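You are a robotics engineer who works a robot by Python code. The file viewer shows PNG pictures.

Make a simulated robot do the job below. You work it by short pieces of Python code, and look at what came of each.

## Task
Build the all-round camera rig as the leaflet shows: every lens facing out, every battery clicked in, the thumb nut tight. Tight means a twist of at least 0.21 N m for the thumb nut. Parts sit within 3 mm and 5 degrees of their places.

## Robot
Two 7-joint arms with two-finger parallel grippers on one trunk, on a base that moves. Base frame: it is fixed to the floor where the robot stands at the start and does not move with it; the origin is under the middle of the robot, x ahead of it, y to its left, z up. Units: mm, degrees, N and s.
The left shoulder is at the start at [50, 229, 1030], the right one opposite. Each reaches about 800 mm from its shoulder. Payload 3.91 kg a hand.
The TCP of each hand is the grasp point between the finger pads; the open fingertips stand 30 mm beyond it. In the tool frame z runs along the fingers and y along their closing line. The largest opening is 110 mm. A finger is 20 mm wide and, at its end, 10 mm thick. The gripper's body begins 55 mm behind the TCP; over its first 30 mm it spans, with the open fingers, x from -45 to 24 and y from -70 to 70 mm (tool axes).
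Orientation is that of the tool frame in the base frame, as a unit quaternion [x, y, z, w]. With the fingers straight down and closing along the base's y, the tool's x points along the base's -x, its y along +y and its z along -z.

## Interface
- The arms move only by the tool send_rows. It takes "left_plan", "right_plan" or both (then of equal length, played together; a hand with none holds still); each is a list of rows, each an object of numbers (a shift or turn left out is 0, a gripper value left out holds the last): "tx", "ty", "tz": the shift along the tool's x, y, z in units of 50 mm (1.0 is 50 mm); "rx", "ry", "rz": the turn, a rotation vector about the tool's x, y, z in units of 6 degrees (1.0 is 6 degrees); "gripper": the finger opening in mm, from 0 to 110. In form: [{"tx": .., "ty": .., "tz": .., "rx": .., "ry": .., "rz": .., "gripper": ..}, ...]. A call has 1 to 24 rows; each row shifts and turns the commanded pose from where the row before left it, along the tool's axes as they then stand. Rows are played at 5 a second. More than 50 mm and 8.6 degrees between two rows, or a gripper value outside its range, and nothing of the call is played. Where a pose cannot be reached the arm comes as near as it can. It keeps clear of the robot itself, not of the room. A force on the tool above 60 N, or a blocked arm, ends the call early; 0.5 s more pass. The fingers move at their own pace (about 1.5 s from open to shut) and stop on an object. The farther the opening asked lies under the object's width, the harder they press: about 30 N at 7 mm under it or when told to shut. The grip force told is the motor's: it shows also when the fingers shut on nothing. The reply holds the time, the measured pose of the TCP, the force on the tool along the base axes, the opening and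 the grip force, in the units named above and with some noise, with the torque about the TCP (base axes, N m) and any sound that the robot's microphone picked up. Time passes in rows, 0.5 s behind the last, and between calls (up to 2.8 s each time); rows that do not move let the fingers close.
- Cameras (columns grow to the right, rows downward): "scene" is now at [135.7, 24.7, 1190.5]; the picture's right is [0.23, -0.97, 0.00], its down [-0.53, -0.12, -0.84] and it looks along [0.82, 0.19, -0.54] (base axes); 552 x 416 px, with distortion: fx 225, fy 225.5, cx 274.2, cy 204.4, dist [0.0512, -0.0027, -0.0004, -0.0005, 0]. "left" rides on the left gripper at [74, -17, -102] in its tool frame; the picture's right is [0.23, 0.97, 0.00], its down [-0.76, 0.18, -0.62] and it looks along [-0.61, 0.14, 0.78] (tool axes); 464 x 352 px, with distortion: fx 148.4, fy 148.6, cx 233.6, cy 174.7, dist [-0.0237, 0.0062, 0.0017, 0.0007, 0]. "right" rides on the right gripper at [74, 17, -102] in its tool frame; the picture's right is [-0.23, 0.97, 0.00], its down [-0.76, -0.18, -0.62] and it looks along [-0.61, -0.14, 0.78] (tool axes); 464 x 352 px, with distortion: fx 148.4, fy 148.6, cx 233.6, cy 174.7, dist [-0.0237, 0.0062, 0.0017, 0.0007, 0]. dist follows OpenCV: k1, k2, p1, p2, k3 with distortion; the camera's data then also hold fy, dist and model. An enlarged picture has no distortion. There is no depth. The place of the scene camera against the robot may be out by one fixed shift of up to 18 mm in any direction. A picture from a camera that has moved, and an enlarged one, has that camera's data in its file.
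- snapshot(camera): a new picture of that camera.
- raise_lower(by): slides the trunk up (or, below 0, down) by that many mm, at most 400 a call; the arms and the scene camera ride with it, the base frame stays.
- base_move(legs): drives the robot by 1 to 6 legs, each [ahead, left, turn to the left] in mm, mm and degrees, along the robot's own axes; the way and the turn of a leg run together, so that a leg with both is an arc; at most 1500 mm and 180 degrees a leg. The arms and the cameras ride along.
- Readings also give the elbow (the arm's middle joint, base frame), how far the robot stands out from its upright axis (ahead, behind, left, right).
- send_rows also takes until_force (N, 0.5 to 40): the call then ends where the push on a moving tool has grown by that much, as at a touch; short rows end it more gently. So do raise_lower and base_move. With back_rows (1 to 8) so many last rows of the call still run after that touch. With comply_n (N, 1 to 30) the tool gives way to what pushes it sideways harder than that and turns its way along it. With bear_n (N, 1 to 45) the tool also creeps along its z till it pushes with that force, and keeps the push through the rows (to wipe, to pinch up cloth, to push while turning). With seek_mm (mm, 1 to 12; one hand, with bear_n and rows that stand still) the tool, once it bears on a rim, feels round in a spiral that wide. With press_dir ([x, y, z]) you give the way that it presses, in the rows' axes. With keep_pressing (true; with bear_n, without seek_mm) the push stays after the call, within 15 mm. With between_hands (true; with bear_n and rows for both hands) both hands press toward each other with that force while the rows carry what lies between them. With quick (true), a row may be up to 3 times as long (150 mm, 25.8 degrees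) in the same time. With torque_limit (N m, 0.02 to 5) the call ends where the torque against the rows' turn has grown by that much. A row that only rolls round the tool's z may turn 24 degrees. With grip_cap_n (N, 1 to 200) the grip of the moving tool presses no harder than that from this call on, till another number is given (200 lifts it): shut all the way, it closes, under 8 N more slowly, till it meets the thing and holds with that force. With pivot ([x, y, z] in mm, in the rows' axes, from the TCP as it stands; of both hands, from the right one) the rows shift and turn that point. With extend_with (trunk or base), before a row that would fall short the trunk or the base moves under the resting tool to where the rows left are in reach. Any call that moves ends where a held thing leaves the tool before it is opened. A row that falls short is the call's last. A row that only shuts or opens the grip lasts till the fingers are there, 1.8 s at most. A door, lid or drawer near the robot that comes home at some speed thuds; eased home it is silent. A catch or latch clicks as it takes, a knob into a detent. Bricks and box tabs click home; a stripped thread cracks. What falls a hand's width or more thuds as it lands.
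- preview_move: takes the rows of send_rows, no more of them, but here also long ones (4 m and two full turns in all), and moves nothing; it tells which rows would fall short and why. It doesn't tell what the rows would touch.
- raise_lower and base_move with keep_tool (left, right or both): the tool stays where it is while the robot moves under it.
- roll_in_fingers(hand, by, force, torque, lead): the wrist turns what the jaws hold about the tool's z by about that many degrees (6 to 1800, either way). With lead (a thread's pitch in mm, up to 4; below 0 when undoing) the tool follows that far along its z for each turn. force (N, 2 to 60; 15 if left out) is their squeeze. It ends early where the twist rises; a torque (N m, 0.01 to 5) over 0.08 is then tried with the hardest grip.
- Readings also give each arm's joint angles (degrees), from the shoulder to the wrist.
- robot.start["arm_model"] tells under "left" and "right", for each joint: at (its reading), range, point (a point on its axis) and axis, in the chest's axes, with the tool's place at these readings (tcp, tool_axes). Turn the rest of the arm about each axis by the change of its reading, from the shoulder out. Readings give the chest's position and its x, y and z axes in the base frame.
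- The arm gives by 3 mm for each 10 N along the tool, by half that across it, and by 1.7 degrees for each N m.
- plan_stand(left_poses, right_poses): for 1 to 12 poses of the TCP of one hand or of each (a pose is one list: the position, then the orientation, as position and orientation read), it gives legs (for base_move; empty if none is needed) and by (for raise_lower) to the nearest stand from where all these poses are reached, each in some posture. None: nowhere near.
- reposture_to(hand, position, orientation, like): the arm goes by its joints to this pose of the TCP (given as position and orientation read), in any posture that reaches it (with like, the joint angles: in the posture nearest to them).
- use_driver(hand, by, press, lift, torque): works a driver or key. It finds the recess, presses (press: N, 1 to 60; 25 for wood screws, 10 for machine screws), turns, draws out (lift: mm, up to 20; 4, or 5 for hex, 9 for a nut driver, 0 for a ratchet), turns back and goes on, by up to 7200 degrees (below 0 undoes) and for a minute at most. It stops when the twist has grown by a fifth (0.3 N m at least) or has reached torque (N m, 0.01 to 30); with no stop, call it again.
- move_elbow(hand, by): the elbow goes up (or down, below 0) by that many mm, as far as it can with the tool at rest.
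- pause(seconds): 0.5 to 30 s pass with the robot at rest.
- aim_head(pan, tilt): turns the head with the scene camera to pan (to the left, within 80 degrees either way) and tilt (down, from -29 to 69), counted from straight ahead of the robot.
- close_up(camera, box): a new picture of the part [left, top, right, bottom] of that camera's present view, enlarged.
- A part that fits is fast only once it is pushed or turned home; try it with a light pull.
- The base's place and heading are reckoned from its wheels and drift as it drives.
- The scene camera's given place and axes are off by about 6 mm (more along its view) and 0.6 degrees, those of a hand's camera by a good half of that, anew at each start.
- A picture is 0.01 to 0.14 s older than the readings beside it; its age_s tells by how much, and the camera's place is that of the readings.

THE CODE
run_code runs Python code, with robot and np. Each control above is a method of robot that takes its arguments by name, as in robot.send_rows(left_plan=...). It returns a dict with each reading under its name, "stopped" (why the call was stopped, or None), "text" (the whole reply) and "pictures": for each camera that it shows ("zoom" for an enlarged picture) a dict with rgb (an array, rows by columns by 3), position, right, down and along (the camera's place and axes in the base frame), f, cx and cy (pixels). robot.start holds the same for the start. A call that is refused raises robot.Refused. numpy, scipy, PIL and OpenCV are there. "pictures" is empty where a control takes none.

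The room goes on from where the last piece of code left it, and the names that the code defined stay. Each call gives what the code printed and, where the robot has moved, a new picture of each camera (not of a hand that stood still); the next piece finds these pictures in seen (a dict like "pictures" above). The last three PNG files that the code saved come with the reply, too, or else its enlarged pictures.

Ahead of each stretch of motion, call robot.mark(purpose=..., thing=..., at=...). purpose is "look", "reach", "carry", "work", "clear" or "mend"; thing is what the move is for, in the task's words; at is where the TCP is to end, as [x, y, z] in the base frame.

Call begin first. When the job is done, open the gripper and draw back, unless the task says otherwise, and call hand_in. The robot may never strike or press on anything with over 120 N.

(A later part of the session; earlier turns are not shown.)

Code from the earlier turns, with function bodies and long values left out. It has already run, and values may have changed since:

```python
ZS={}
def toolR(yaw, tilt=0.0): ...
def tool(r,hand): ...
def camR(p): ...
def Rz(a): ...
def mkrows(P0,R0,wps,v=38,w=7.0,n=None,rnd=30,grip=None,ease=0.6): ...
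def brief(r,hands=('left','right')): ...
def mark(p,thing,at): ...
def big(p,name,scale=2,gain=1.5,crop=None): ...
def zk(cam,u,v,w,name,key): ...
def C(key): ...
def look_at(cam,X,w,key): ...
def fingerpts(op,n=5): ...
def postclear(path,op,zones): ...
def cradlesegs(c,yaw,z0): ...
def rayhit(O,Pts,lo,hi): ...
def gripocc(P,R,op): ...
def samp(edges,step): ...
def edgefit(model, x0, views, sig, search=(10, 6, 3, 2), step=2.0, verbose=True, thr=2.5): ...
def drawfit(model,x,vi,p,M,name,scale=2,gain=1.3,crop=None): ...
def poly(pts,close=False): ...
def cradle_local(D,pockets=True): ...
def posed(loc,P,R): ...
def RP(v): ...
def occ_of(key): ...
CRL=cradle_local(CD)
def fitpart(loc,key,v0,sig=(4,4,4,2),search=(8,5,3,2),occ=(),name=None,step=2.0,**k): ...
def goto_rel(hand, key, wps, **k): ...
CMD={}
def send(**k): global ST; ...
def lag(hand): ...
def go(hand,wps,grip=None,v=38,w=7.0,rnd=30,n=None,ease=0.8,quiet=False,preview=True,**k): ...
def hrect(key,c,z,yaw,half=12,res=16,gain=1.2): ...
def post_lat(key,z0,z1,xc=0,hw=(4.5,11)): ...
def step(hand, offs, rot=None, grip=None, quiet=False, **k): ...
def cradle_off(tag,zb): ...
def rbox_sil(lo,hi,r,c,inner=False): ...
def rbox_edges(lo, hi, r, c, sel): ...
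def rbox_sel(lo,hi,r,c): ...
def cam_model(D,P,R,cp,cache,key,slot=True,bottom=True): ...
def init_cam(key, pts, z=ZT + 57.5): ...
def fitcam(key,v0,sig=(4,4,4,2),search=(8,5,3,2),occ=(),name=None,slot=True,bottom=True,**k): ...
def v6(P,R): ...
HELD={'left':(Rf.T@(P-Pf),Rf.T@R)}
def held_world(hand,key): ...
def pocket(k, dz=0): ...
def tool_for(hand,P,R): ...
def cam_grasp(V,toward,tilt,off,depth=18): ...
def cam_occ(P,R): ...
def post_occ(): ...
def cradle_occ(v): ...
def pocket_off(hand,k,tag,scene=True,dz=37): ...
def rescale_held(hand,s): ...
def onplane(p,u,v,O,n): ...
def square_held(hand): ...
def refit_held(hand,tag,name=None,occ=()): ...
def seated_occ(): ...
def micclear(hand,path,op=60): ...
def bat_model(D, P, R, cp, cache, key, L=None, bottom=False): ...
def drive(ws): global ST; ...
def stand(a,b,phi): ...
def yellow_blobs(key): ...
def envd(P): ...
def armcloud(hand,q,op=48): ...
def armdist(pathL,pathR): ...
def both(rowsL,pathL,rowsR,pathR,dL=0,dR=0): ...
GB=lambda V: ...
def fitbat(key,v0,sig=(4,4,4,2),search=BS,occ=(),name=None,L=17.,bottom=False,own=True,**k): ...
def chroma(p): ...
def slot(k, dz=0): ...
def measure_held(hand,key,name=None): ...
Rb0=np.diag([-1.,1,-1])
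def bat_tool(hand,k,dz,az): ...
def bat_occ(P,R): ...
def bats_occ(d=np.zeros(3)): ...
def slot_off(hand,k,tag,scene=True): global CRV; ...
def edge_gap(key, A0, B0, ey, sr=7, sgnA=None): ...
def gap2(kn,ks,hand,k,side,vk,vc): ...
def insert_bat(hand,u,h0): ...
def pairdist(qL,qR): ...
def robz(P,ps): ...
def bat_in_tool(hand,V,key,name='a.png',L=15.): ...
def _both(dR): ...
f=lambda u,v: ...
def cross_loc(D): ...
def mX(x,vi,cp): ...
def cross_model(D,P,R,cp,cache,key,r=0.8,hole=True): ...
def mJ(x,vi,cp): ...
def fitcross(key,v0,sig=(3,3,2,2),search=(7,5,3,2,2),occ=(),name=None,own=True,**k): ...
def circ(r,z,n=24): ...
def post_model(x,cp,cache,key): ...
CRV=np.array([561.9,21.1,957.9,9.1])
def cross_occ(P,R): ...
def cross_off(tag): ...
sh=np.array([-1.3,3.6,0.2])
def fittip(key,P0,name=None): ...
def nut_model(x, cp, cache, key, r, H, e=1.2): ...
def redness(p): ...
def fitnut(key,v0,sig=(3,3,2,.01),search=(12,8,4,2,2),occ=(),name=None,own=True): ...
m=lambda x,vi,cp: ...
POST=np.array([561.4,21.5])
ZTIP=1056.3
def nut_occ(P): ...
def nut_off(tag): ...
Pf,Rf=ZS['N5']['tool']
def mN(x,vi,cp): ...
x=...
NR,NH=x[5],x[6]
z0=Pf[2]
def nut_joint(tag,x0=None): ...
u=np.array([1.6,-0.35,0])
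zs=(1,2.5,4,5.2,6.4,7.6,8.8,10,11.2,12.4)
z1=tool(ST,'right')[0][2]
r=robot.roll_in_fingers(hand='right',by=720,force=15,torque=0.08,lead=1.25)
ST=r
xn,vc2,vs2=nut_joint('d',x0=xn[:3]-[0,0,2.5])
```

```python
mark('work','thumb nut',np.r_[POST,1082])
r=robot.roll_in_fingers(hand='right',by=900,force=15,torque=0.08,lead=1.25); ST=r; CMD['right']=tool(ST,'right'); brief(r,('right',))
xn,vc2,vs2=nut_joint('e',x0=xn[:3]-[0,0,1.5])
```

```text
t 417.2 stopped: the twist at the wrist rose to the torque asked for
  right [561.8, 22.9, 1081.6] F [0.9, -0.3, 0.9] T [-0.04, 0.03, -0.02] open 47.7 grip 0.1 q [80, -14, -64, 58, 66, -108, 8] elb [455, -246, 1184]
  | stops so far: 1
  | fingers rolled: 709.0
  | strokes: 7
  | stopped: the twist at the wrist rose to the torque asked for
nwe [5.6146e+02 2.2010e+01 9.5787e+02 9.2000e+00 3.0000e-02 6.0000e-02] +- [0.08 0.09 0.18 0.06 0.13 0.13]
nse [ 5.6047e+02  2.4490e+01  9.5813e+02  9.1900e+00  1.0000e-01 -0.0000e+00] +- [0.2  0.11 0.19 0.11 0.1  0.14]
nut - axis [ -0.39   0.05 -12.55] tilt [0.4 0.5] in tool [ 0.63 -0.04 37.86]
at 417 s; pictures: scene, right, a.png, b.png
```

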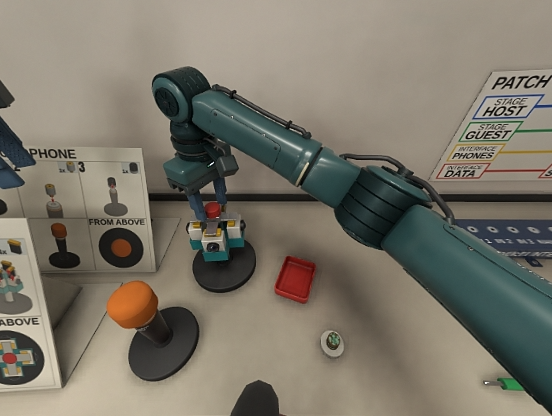

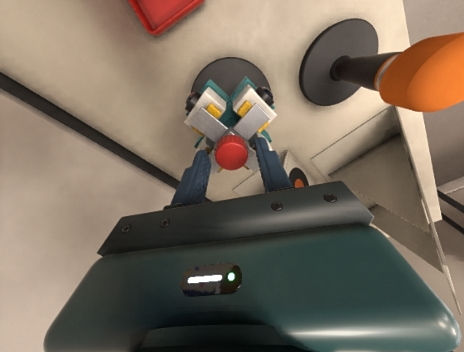

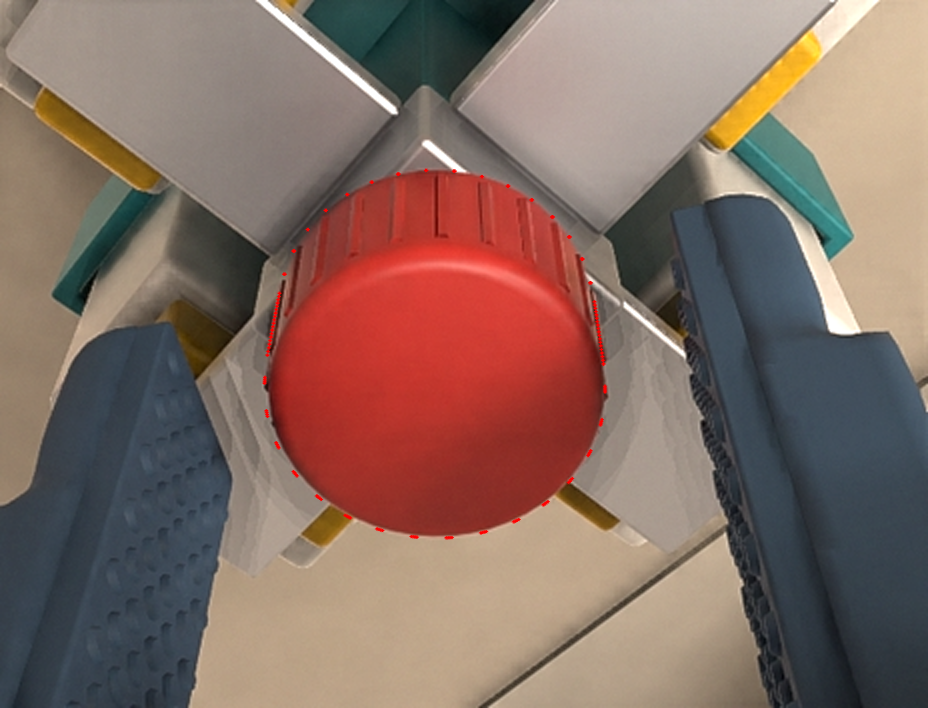

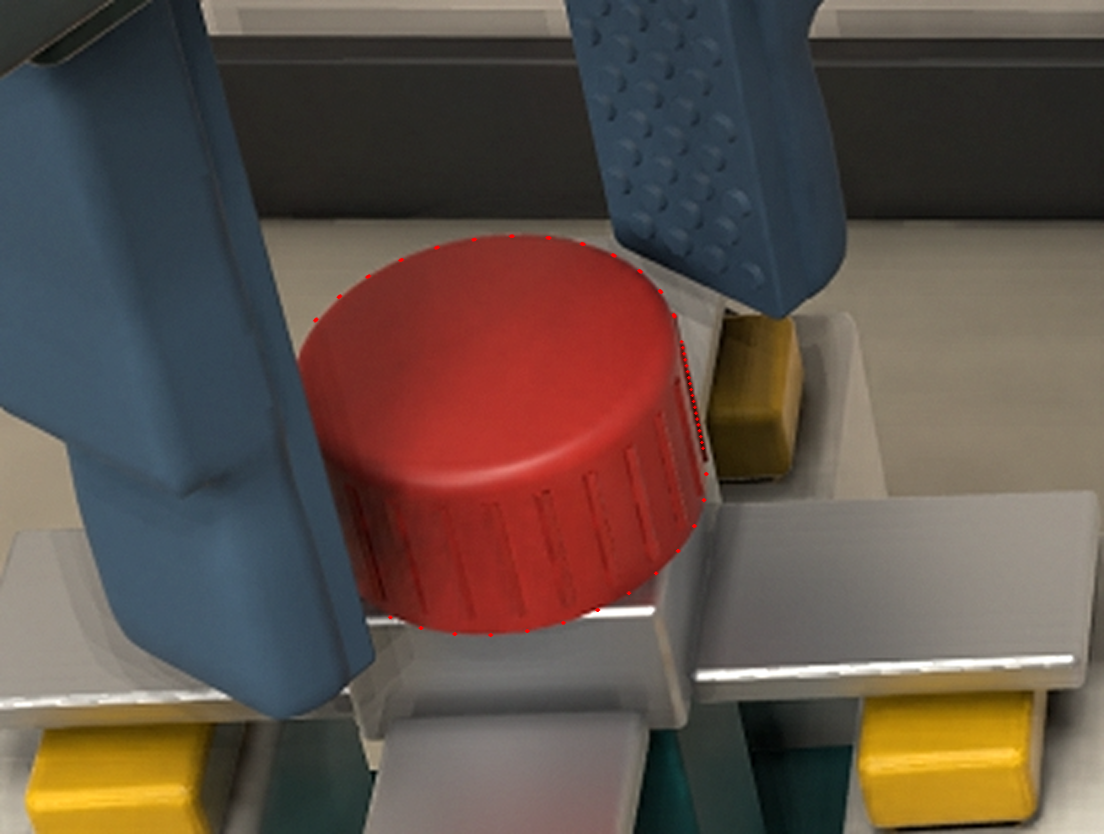

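```python
mark('work','thumb nut',np.r_[POST,1081])
r=send(right_plan=[dict(tx=0.5/50),dict(gripper=0.)]); brief(r,('right',))
def azim(): R=tool(ST,'right')[1]; return np.degrees(np.arctan2(-R[1,0],-R[0,0]))
a0=azim()
rows=[dict(tz=2/50),dict(tz=2/50)]+[dict(rz=1.5/6)]*22
r=send(right_plan=rows,torque_limit=0.25); brief(r,('right',)); print('turned',a0-azim())
look_at('scene',np.r_[POST,1030],92,'t1'); vs3=fitpart(CRL,'t1',vs2,sig=(3,3,.4,4,.3,.3),occ=[(P_+sh,R_,lo,hi) for P_,R_,lo,hi in cross_occ(np.r_[POST,1029],Rz(9))+post_occ()+seated_occ()+bats_occ()],search=(12,8,4,2,2),name='a.png',verbose=False)
```

```text
t 418.1 stopped: None
  right [561.9, 23.0, 1082.0] F [-0.9, 2.2, -1.0] T [0.03, -0.01, -0.03] open 30.4 grip 30.1 q [81, -14, -65, 58, 68, -107, 8] elb [456, -246, 1189]
  | right joints allow a turn about the tool's z of: [160.0, -180.0]
  | stops so far: 1
t 423.9 stopped: stopped in row 12 (right hand): the torque grew by the amount asked; the commanded pose is now the measured one
  right [561.9, 22.8, 1081.8] F [-2.4, -0.8, -0.1] T [-0.09, 0.02, -0.13] open 30.4 grip 29.9 q [87, -12, -74, 58, 79, -102, 23] elb [460, -256, 1208]
  | right joints allow a turn about the tool's z of: [150.0, -190.0]
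  | stops so far: 1
  | stopped in row 12 (right hand): the torque grew by the amount asked; the commanded pose is now the measured one
turned 12.977760965392534
t1 [ 5.6065e+02  2.4540e+01  9.5813e+02  9.2300e+00  1.1000e-01 -1.0000e-02] +- [0.17 0.1  0.18 0.09 0.09 0.13]
at 424 s; pictures: scene, right, a.png
```

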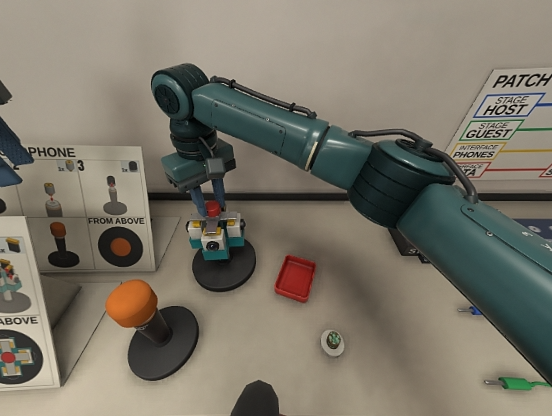

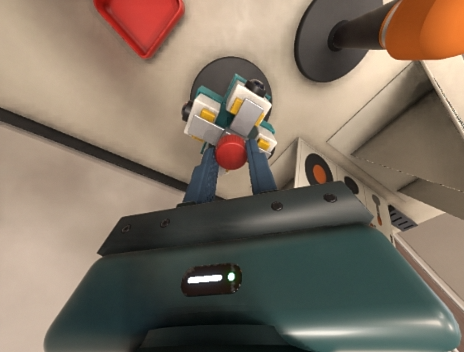

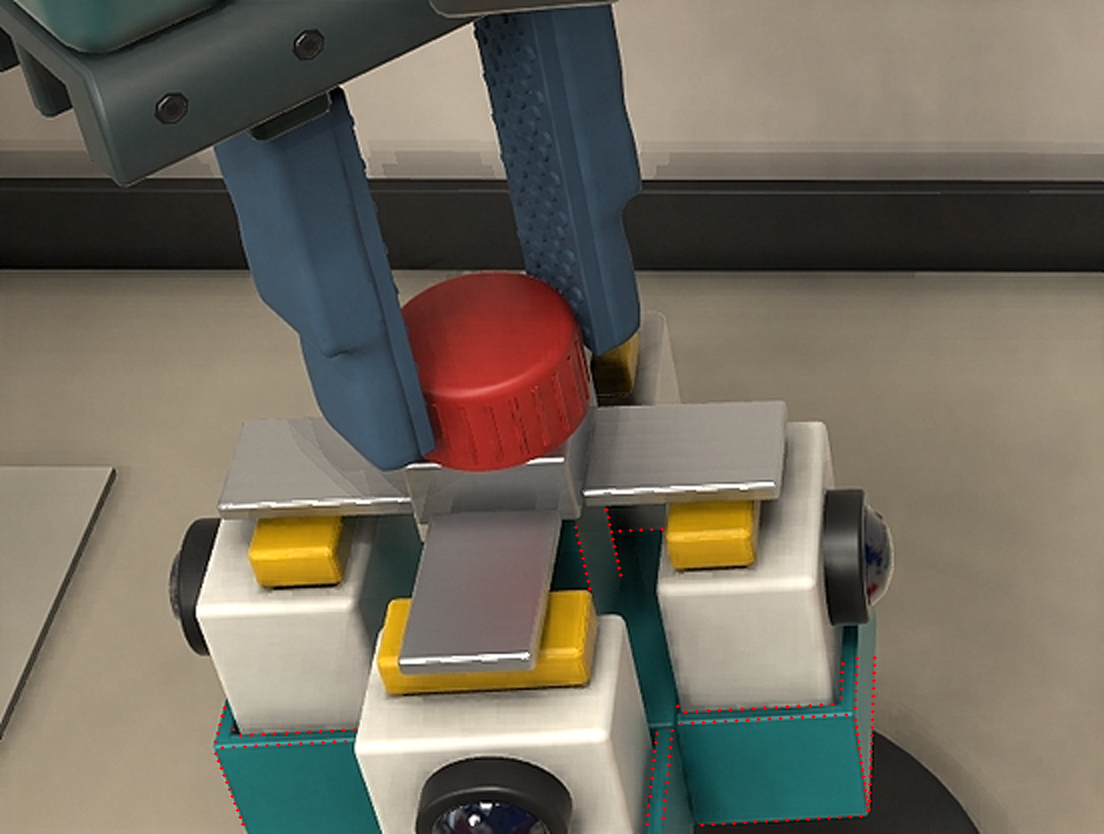

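```python
a1=azim()
rows=[dict(tz=2/50),dict(tz=2/50)]+[dict(rz=1./6)]*4+[dict(tx=0.)]*3
r=send(right_plan=rows); brief(r,('right',)); print('turned',a1-azim()); print(r['text'])
Ts=[]
for i in range(6):
    s=robot.snapshot(camera='right'); 
    if 'right_ft_torque' in s: Ts.append(s['right_ft_torque'])
print(Ts, list(s.keys()))
```

```text
t 425.8 stopped: None
  right [561.9, 22.8, 1081.7] F [-0.8, 0.5, 10.2] T [-0.01, 0.02, 0.18] open 30.4 grip 30.3 q [87, -12, -74, 58, 78, -102, 26] elb [460, -253, 1212]
  | right joints allow a turn about the tool's z of: [150.0, -200.0]
  | stops so far: 1
turned 3.178188486354429
t: 425.8
left_position: [476.6, 242.9, 1210.9]
left_orientation: [0.498, 0.867, -0.001, 0.001]
left_wrist_force: [0.0, 0.3, -0.2]
left_mean force: [-0.06, 0.01, -0.1]
left_ft_torque: [-0.01, 0.0, 0.03]
left_opening: 45.9
left_finger_force: 0.1
left_joint angles: [112.7, 65.8, -85.5, 100.4, 104.7, -112.9, -26.7]
left_elbow: [239.3, 375.1, 1281.6]
right_position: [561.9, 22.8, 1081.7]
right_orientation: [-0.399, 0.917, 0.005, 0.0]
right_wrist_force: [-0.8, 0.5, 10.2]
right_mean force: [-0.59, 0.24, 9.83]
right_ft_torque: [-0.01, 0.02, 0.18]
right_opening: 30.4
right_finger_force: 30.3
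right_joint angles: [86.7, -12.1, -73.7, 57.8, 78.3, -102.1, 26.2]
right_elbow: [459.6, -253.2, 1211.9]
right joints allow a turn about the tool's z of: [150.0, -200.0]
trunk travel left (down, up): [-442.0, 61.0]
robot x, y, heading: [97.3, -138.0, 5.4]
stands out: [531.0, 295.0, 566.0, 295.0]
chest position: [98.4, -141.8, 1222.8]
chest axes: [[0.9961, 0.0885, 0.0008], [-0.0885, 0.9961, -0.0001], [-0.0008, 0.0, 1.0]]
head pan, tilt: [0.0, 42.1]
stops so far: 1
[] ['stopped', 'text', 'taken', 'pictures']
at 426 s; pictures: scene, right
```

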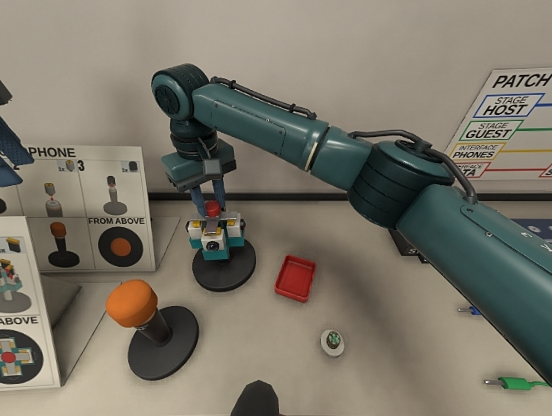

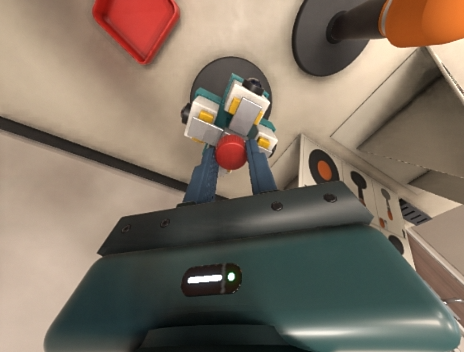

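```python
def twist(deg):
    a=azim(); r=send(right_plan=[dict(rz=deg/4/6)]*4+[dict(tx=0.)]*2); T=[r['right_ft_torque'][2]]
    for i in range(2): T.append(robot.pause(seconds=0.5)['right_ft_torque'][2])
    brief(r,('right',)); print('turned',round(a-azim(),1),'twist',T)
    look_at('scene',np.r_[POST,1030],92,'t2'); fitpart(CRL,'t2',vs2,sig=(3,3,.4,4,.3,.3),occ=[(P_+sh,R_,lo,hi) for P_,R_,lo,hi in cross_occ(np.r_[POST,1029],Rz(9))+post_occ()+seated_occ()+bats_occ()],search=(12,8,4,2,2),verbose=False)
    return np.mean(T)
look_at('right',np.r_[POST,1052],70,'k0')
T=twist(5)
look_at('right',np.r_[POST,1052],70,'k1'); big(C('k0'),'a.png'); big(C('k1'),'b.png')
```

```text
t 427.0 stopped: None
  right [561.9, 22.7, 1081.7] F [-1.6, -0.2, 8.2] T [-0.12, -0.01, 0.35] open 30.4 grip 30.1 q [86, -12, -73, 58, 78, -102, 31] elb [457, -259, 1206]
  | right joints allow a turn about the tool's z of: [140.0, -200.0]
  | stops so far: 1
turned 4.6 twist [0.35, 0.26, 0.25]
t2 [ 5.6061e+02  2.4550e+01  9.5811e+02  9.1800e+00  9.0000e-02 -1.0000e-02] +- [0.17 0.1  0.18 0.09 0.09 0.13]
at 428 s; pictures: scene, right, a.png, b.png
```

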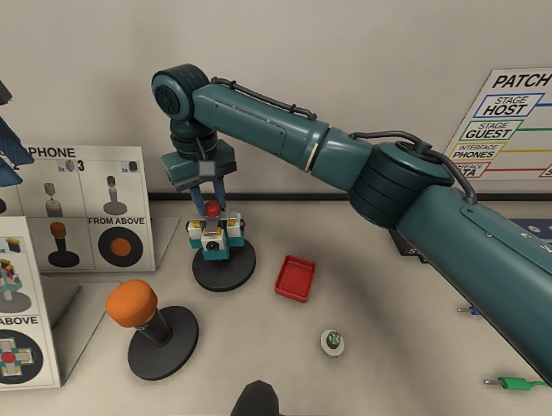

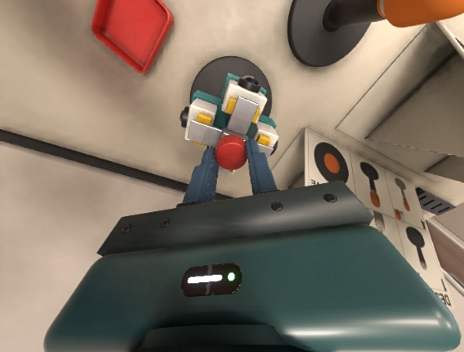

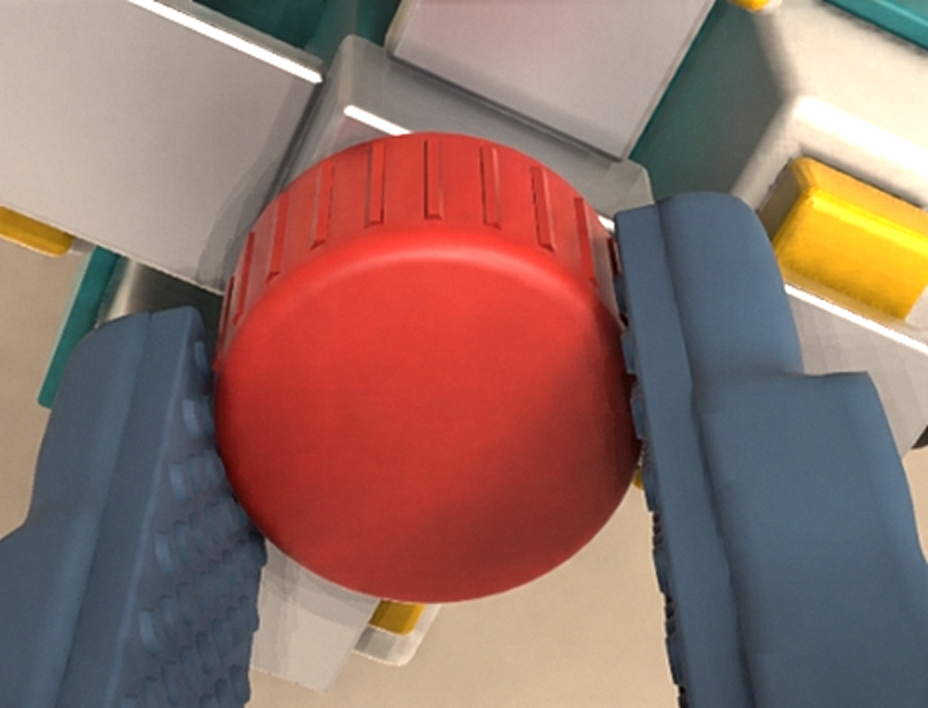

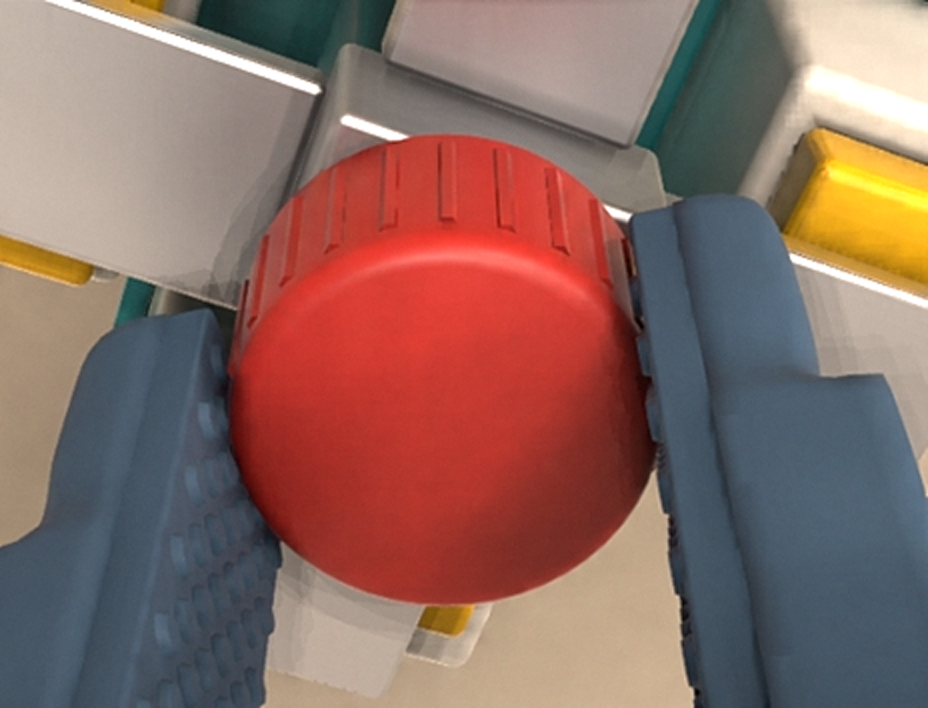

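```python
T=twist(3)
```

```text
t 429.3 stopped: None
  right [562.0, 22.8, 1081.6] F [-1.2, -0.2, 8.2] T [-0.02, 0.05, 0.39] open 30.4 grip 30.3 q [86, -12, -73, 58, 78, -102, 34] elb [460, -256, 1210]
  | right joints allow a turn about the tool's z of: [140.0, -200.0]
  | stops so far: 1
turned 3.2 twist [0.39, 0.31, 0.3]
t2 [ 5.6055e+02  2.4510e+01  9.5811e+02  9.1400e+00  1.1000e-01 -4.0000e-02] +- [0.17 0.1  0.18 0.09 0.09 0.13]
at 430 s; pictures: scene, right, 677_zoom.png
```

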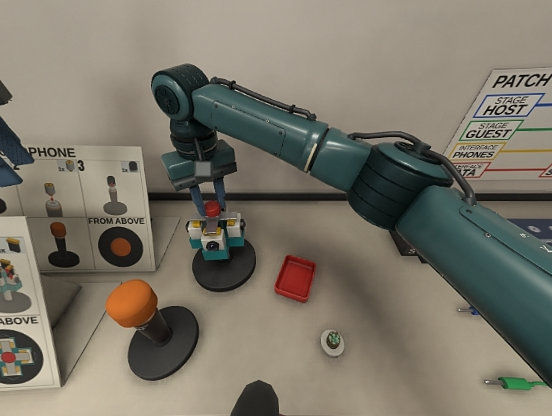

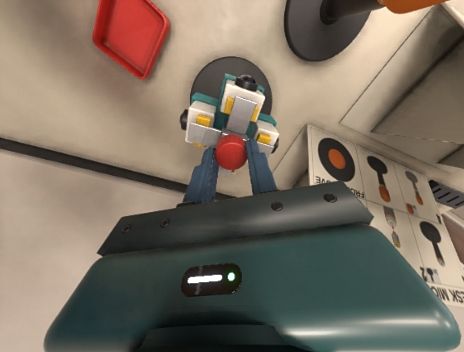

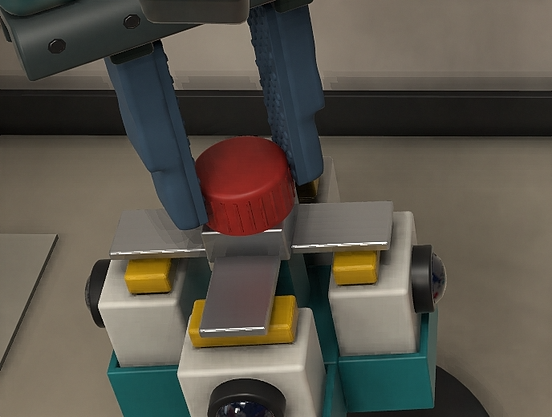

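```python
ps=ST['robot x, y, heading']
mark('clear','thumb nut',np.r_[POST,1140])
r=send(right_plan=[dict(gripper=56.)]); brief(r,('right',)); assert r['right_opening']>50
P0,R0=CMD['right']; END=robz([400,-130,1190],ps)
rr,pr=mkrows(P0,R0,[(P0+[0,0,60],R0),(END,toolR(ps[2]+25))],v=36,rnd=30,ease=1.6)
print(postclear(pr,56,[(66,1034),(20,1046),(16.5,1062)]))
pv=robot.preview_move(right_plan=rr)['text']; assert 'every row is in reach' in pv, pv
mark('clear','thumb nut',END)
r=send(right_plan=rr); brief(r)
look_at('scene',np.r_[POST,975],130,'F1'); big(C('F1'),'a.png',gain=1.4)
look_at('right',np.r_[POST,1000],110,'F2'); big(C('F2'),'b.png',gain=1.3)
look_at('left',np.r_[POST,1000],110,'F3'); big(C('F3'),'c.png',gain=1.3)
```

```text
t 431.9 stopped: None
  right [562.0, 22.7, 1081.7] F [-1.2, -0.5, -0.1] T [0.01, -0.01, -0.02] open 55.6 grip 0.0 q [86, -12, -73, 58, 78, -103, 34] elb [460, -256, 1210]
  | right joints allow a turn about the tool's z of: [140.0, -200.0]
  | stops so far: 1
[11, 15, 38, 53, 65, 87, 110, 132, 158, 179, 194, 201]
t 434.7 stopped: None
  left [477.5, 242.1, 1211.3] F [0.4, 0.0, -0.5] T [0.01, 0.01, 0.01] open 45.9 grip 0.0 q [112, 66, -86, 101, 104, -112, -27] elb [237, 379, 1285]
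  right [510.3, -231.0, 1187.8] F [0.6, 0.2, 0.0] T [0.01, 0.0, 0.0] open 55.6 grip 0.1 q [106, 37, -82, 107, 108, -102, 47] elb [429, -510, 1306]
  | right joints allow a turn about the tool's z of: [130.0, -220.0]
  | stops so far: 1
at 435 s; pictures: scene, right, a.png, b.png, c.png
```

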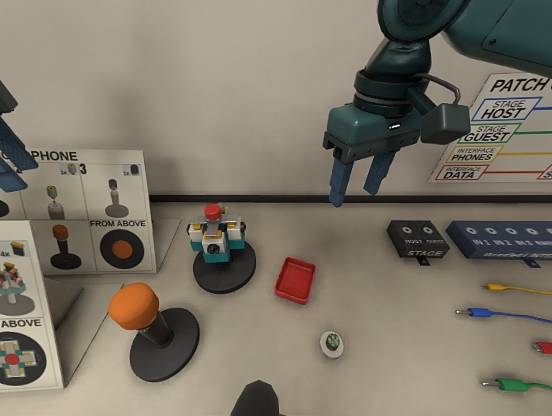

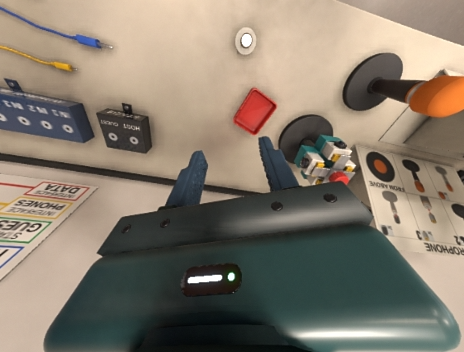

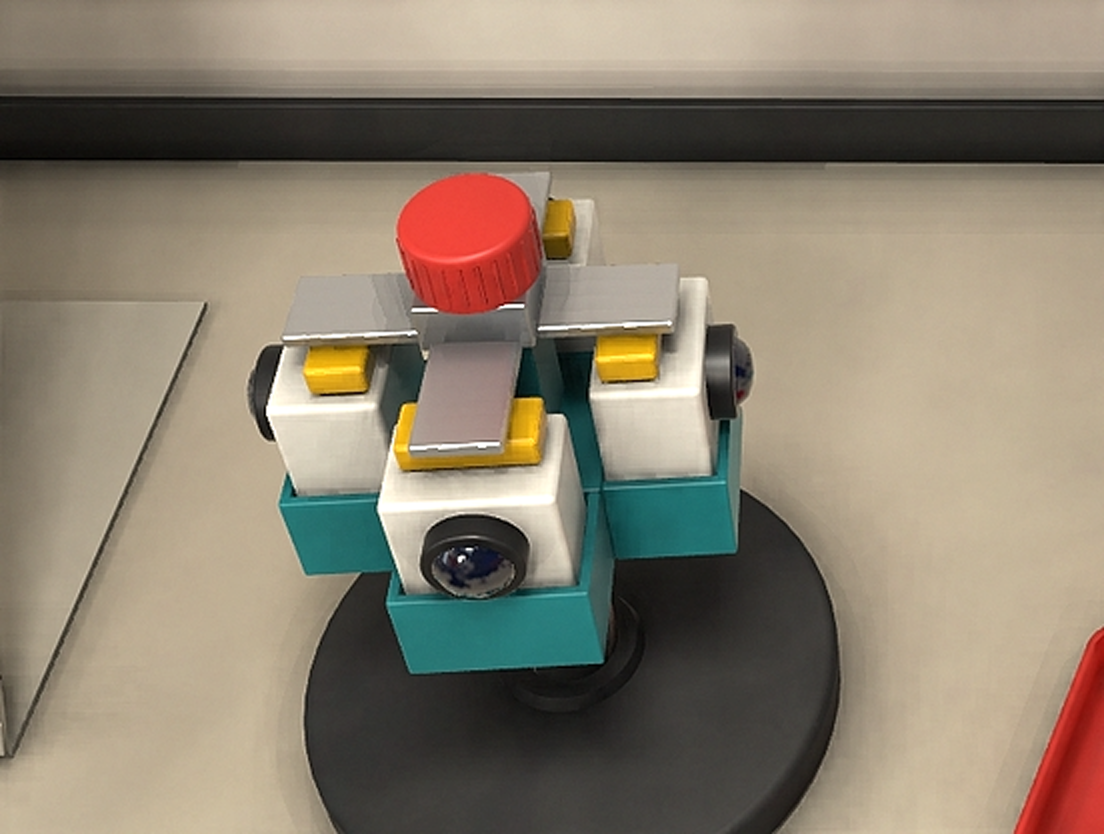

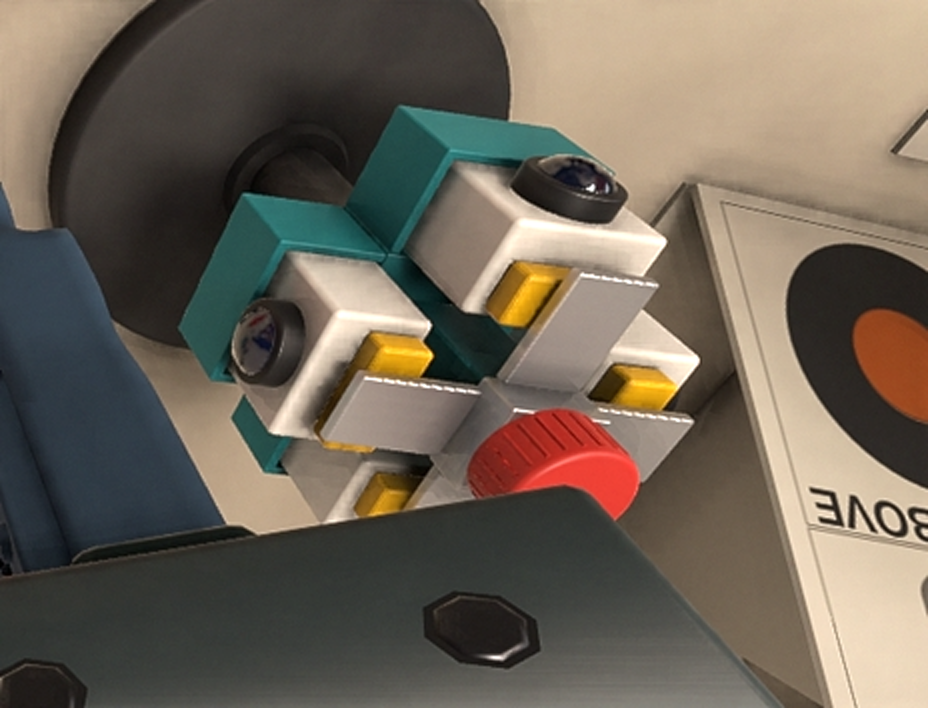

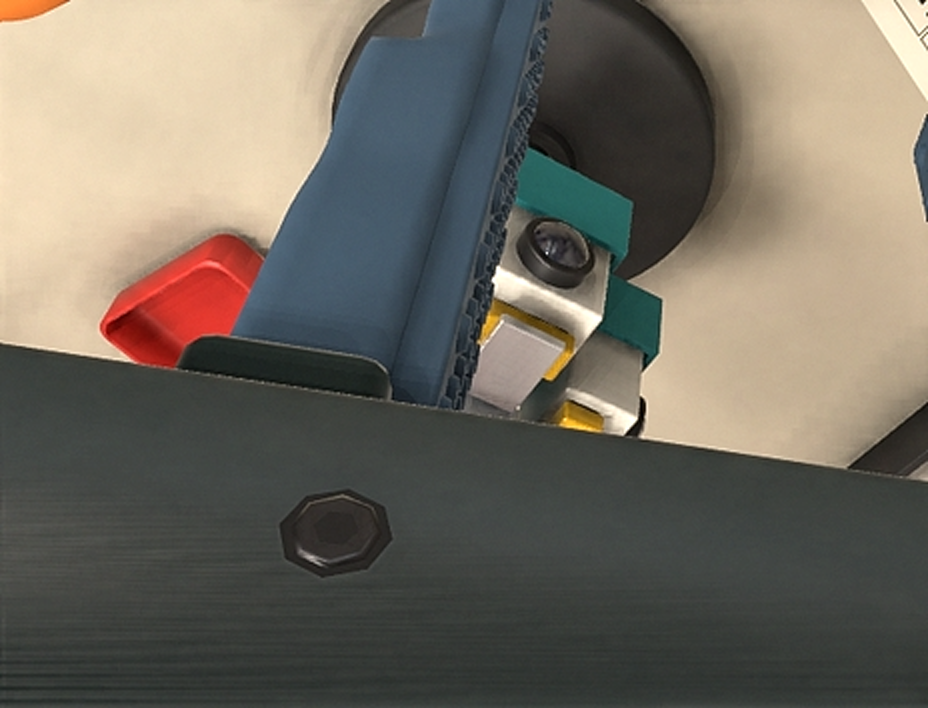

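```python
z=zk('scene',35,350,92,None,'LF'); big(C('LF'),'a.png',gain=1.3)
look_at('scene',np.r_[POST,1020],92,'F4')
oc=[(P_+sh,R_,lo,hi) for P_,R_,lo,hi in cross_occ(np.r_[POST,1029],Rz(9))+post_occ()+seated_occ()+bats_occ()]
vs=fitpart(CRL,'F4',vs2,sig=(3,3,.4,4,.3,.3),occ=oc,search=(8,4,2,2),verbose=False)
vn=fitnut('F4',np.r_[vs[:2],1043.7,0],sig=(.3,.3,2,.01),search=(8,4,2,2))
vx=fitcross('F4',np.r_[vs[:2],1029,9.2],sig=(.5,.5,2,2),occ=nut_occ(vn[:3]),search=(5,3,2,2),hole=False,name='b.png')
print('cross - cradle',(vx[:4]-vs[:4]).round(2),'nut - cradle',(vn[:3]-vs[:3]).round(2))
```

```text
F4 [ 5.6070e+02  2.4650e+01  9.5811e+02  9.0500e+00  1.4000e-01 -9.0000e-02] +- [0.15 0.09 0.18 0.08 0.08 0.11]
F4 [560.73, 24.7, 1043.71, -0.0] +- [0.13 0.08 0.14 0.  ]
F4 [560.42, 24.73, 1029.58, 8.25] +- [0.21 0.11 0.24 0.09]
cross - cradle [-0.28  0.08 71.46 -0.8 ] nut - cradle [3.00e-02 5.00e-02 8.56e+01]
at 435 s; pictures: a.png, b.png
```

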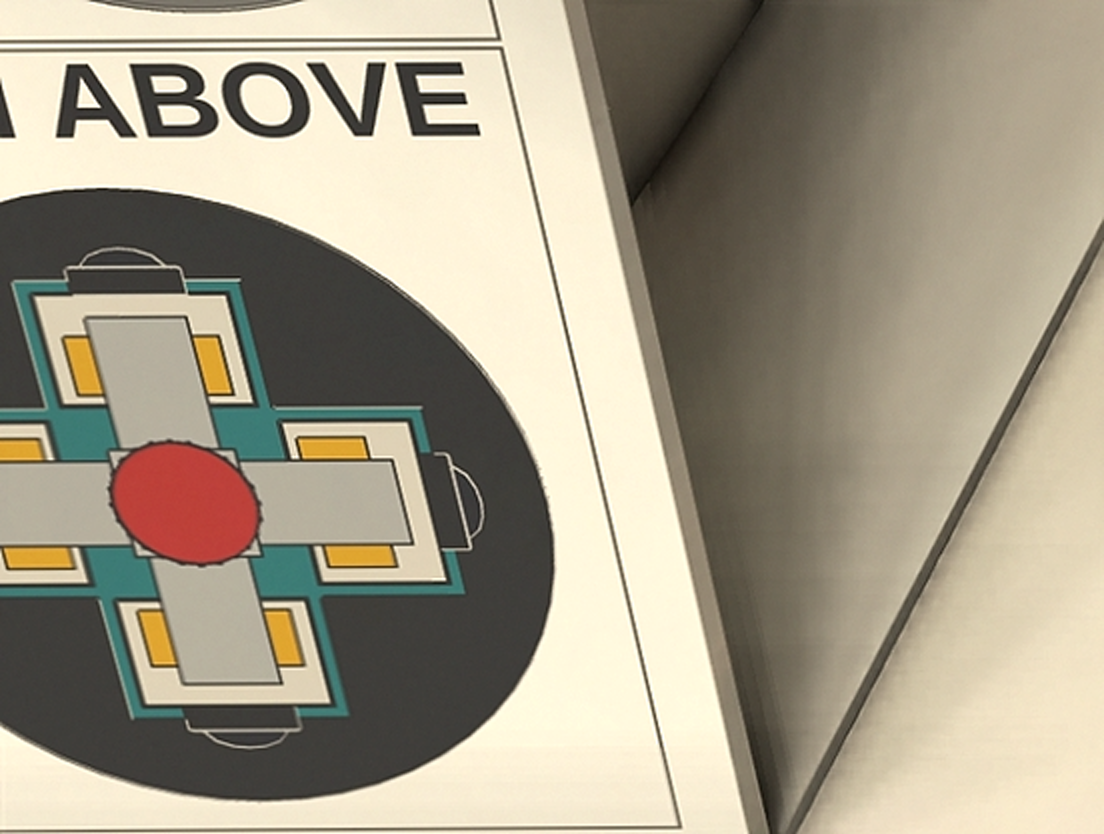

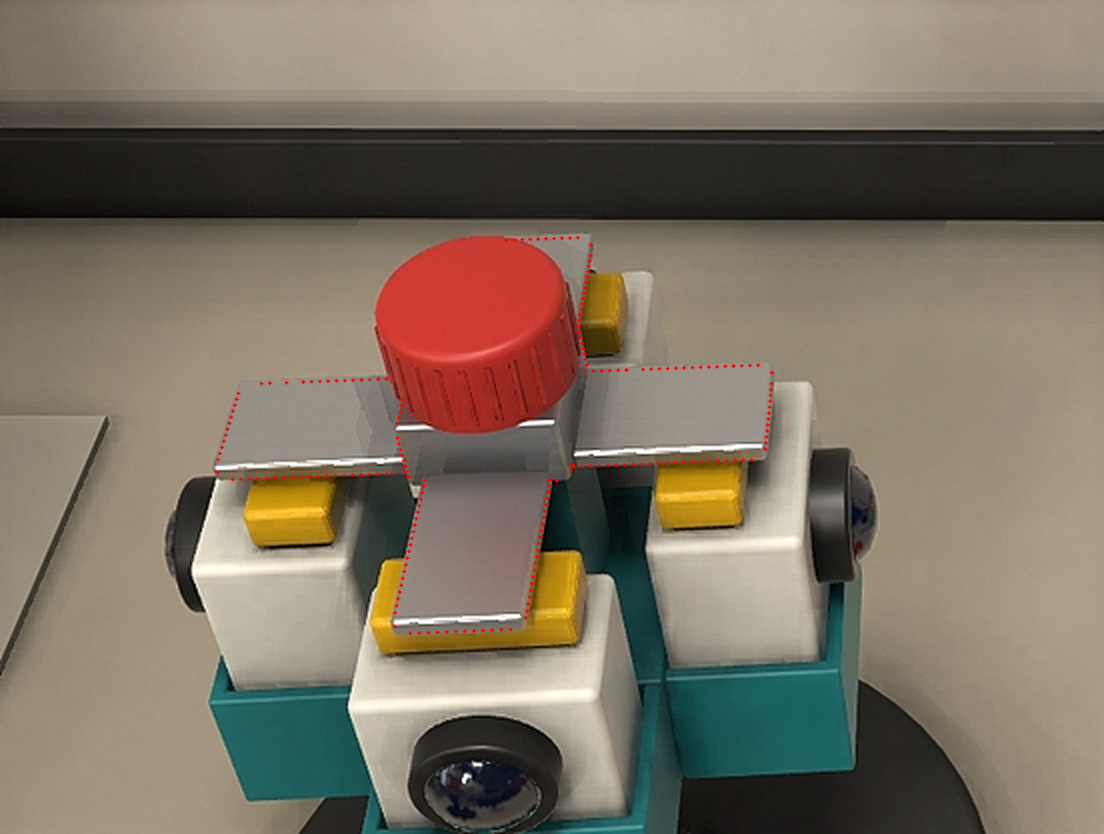

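Request:
hand_in()

```text
Handed in.
```

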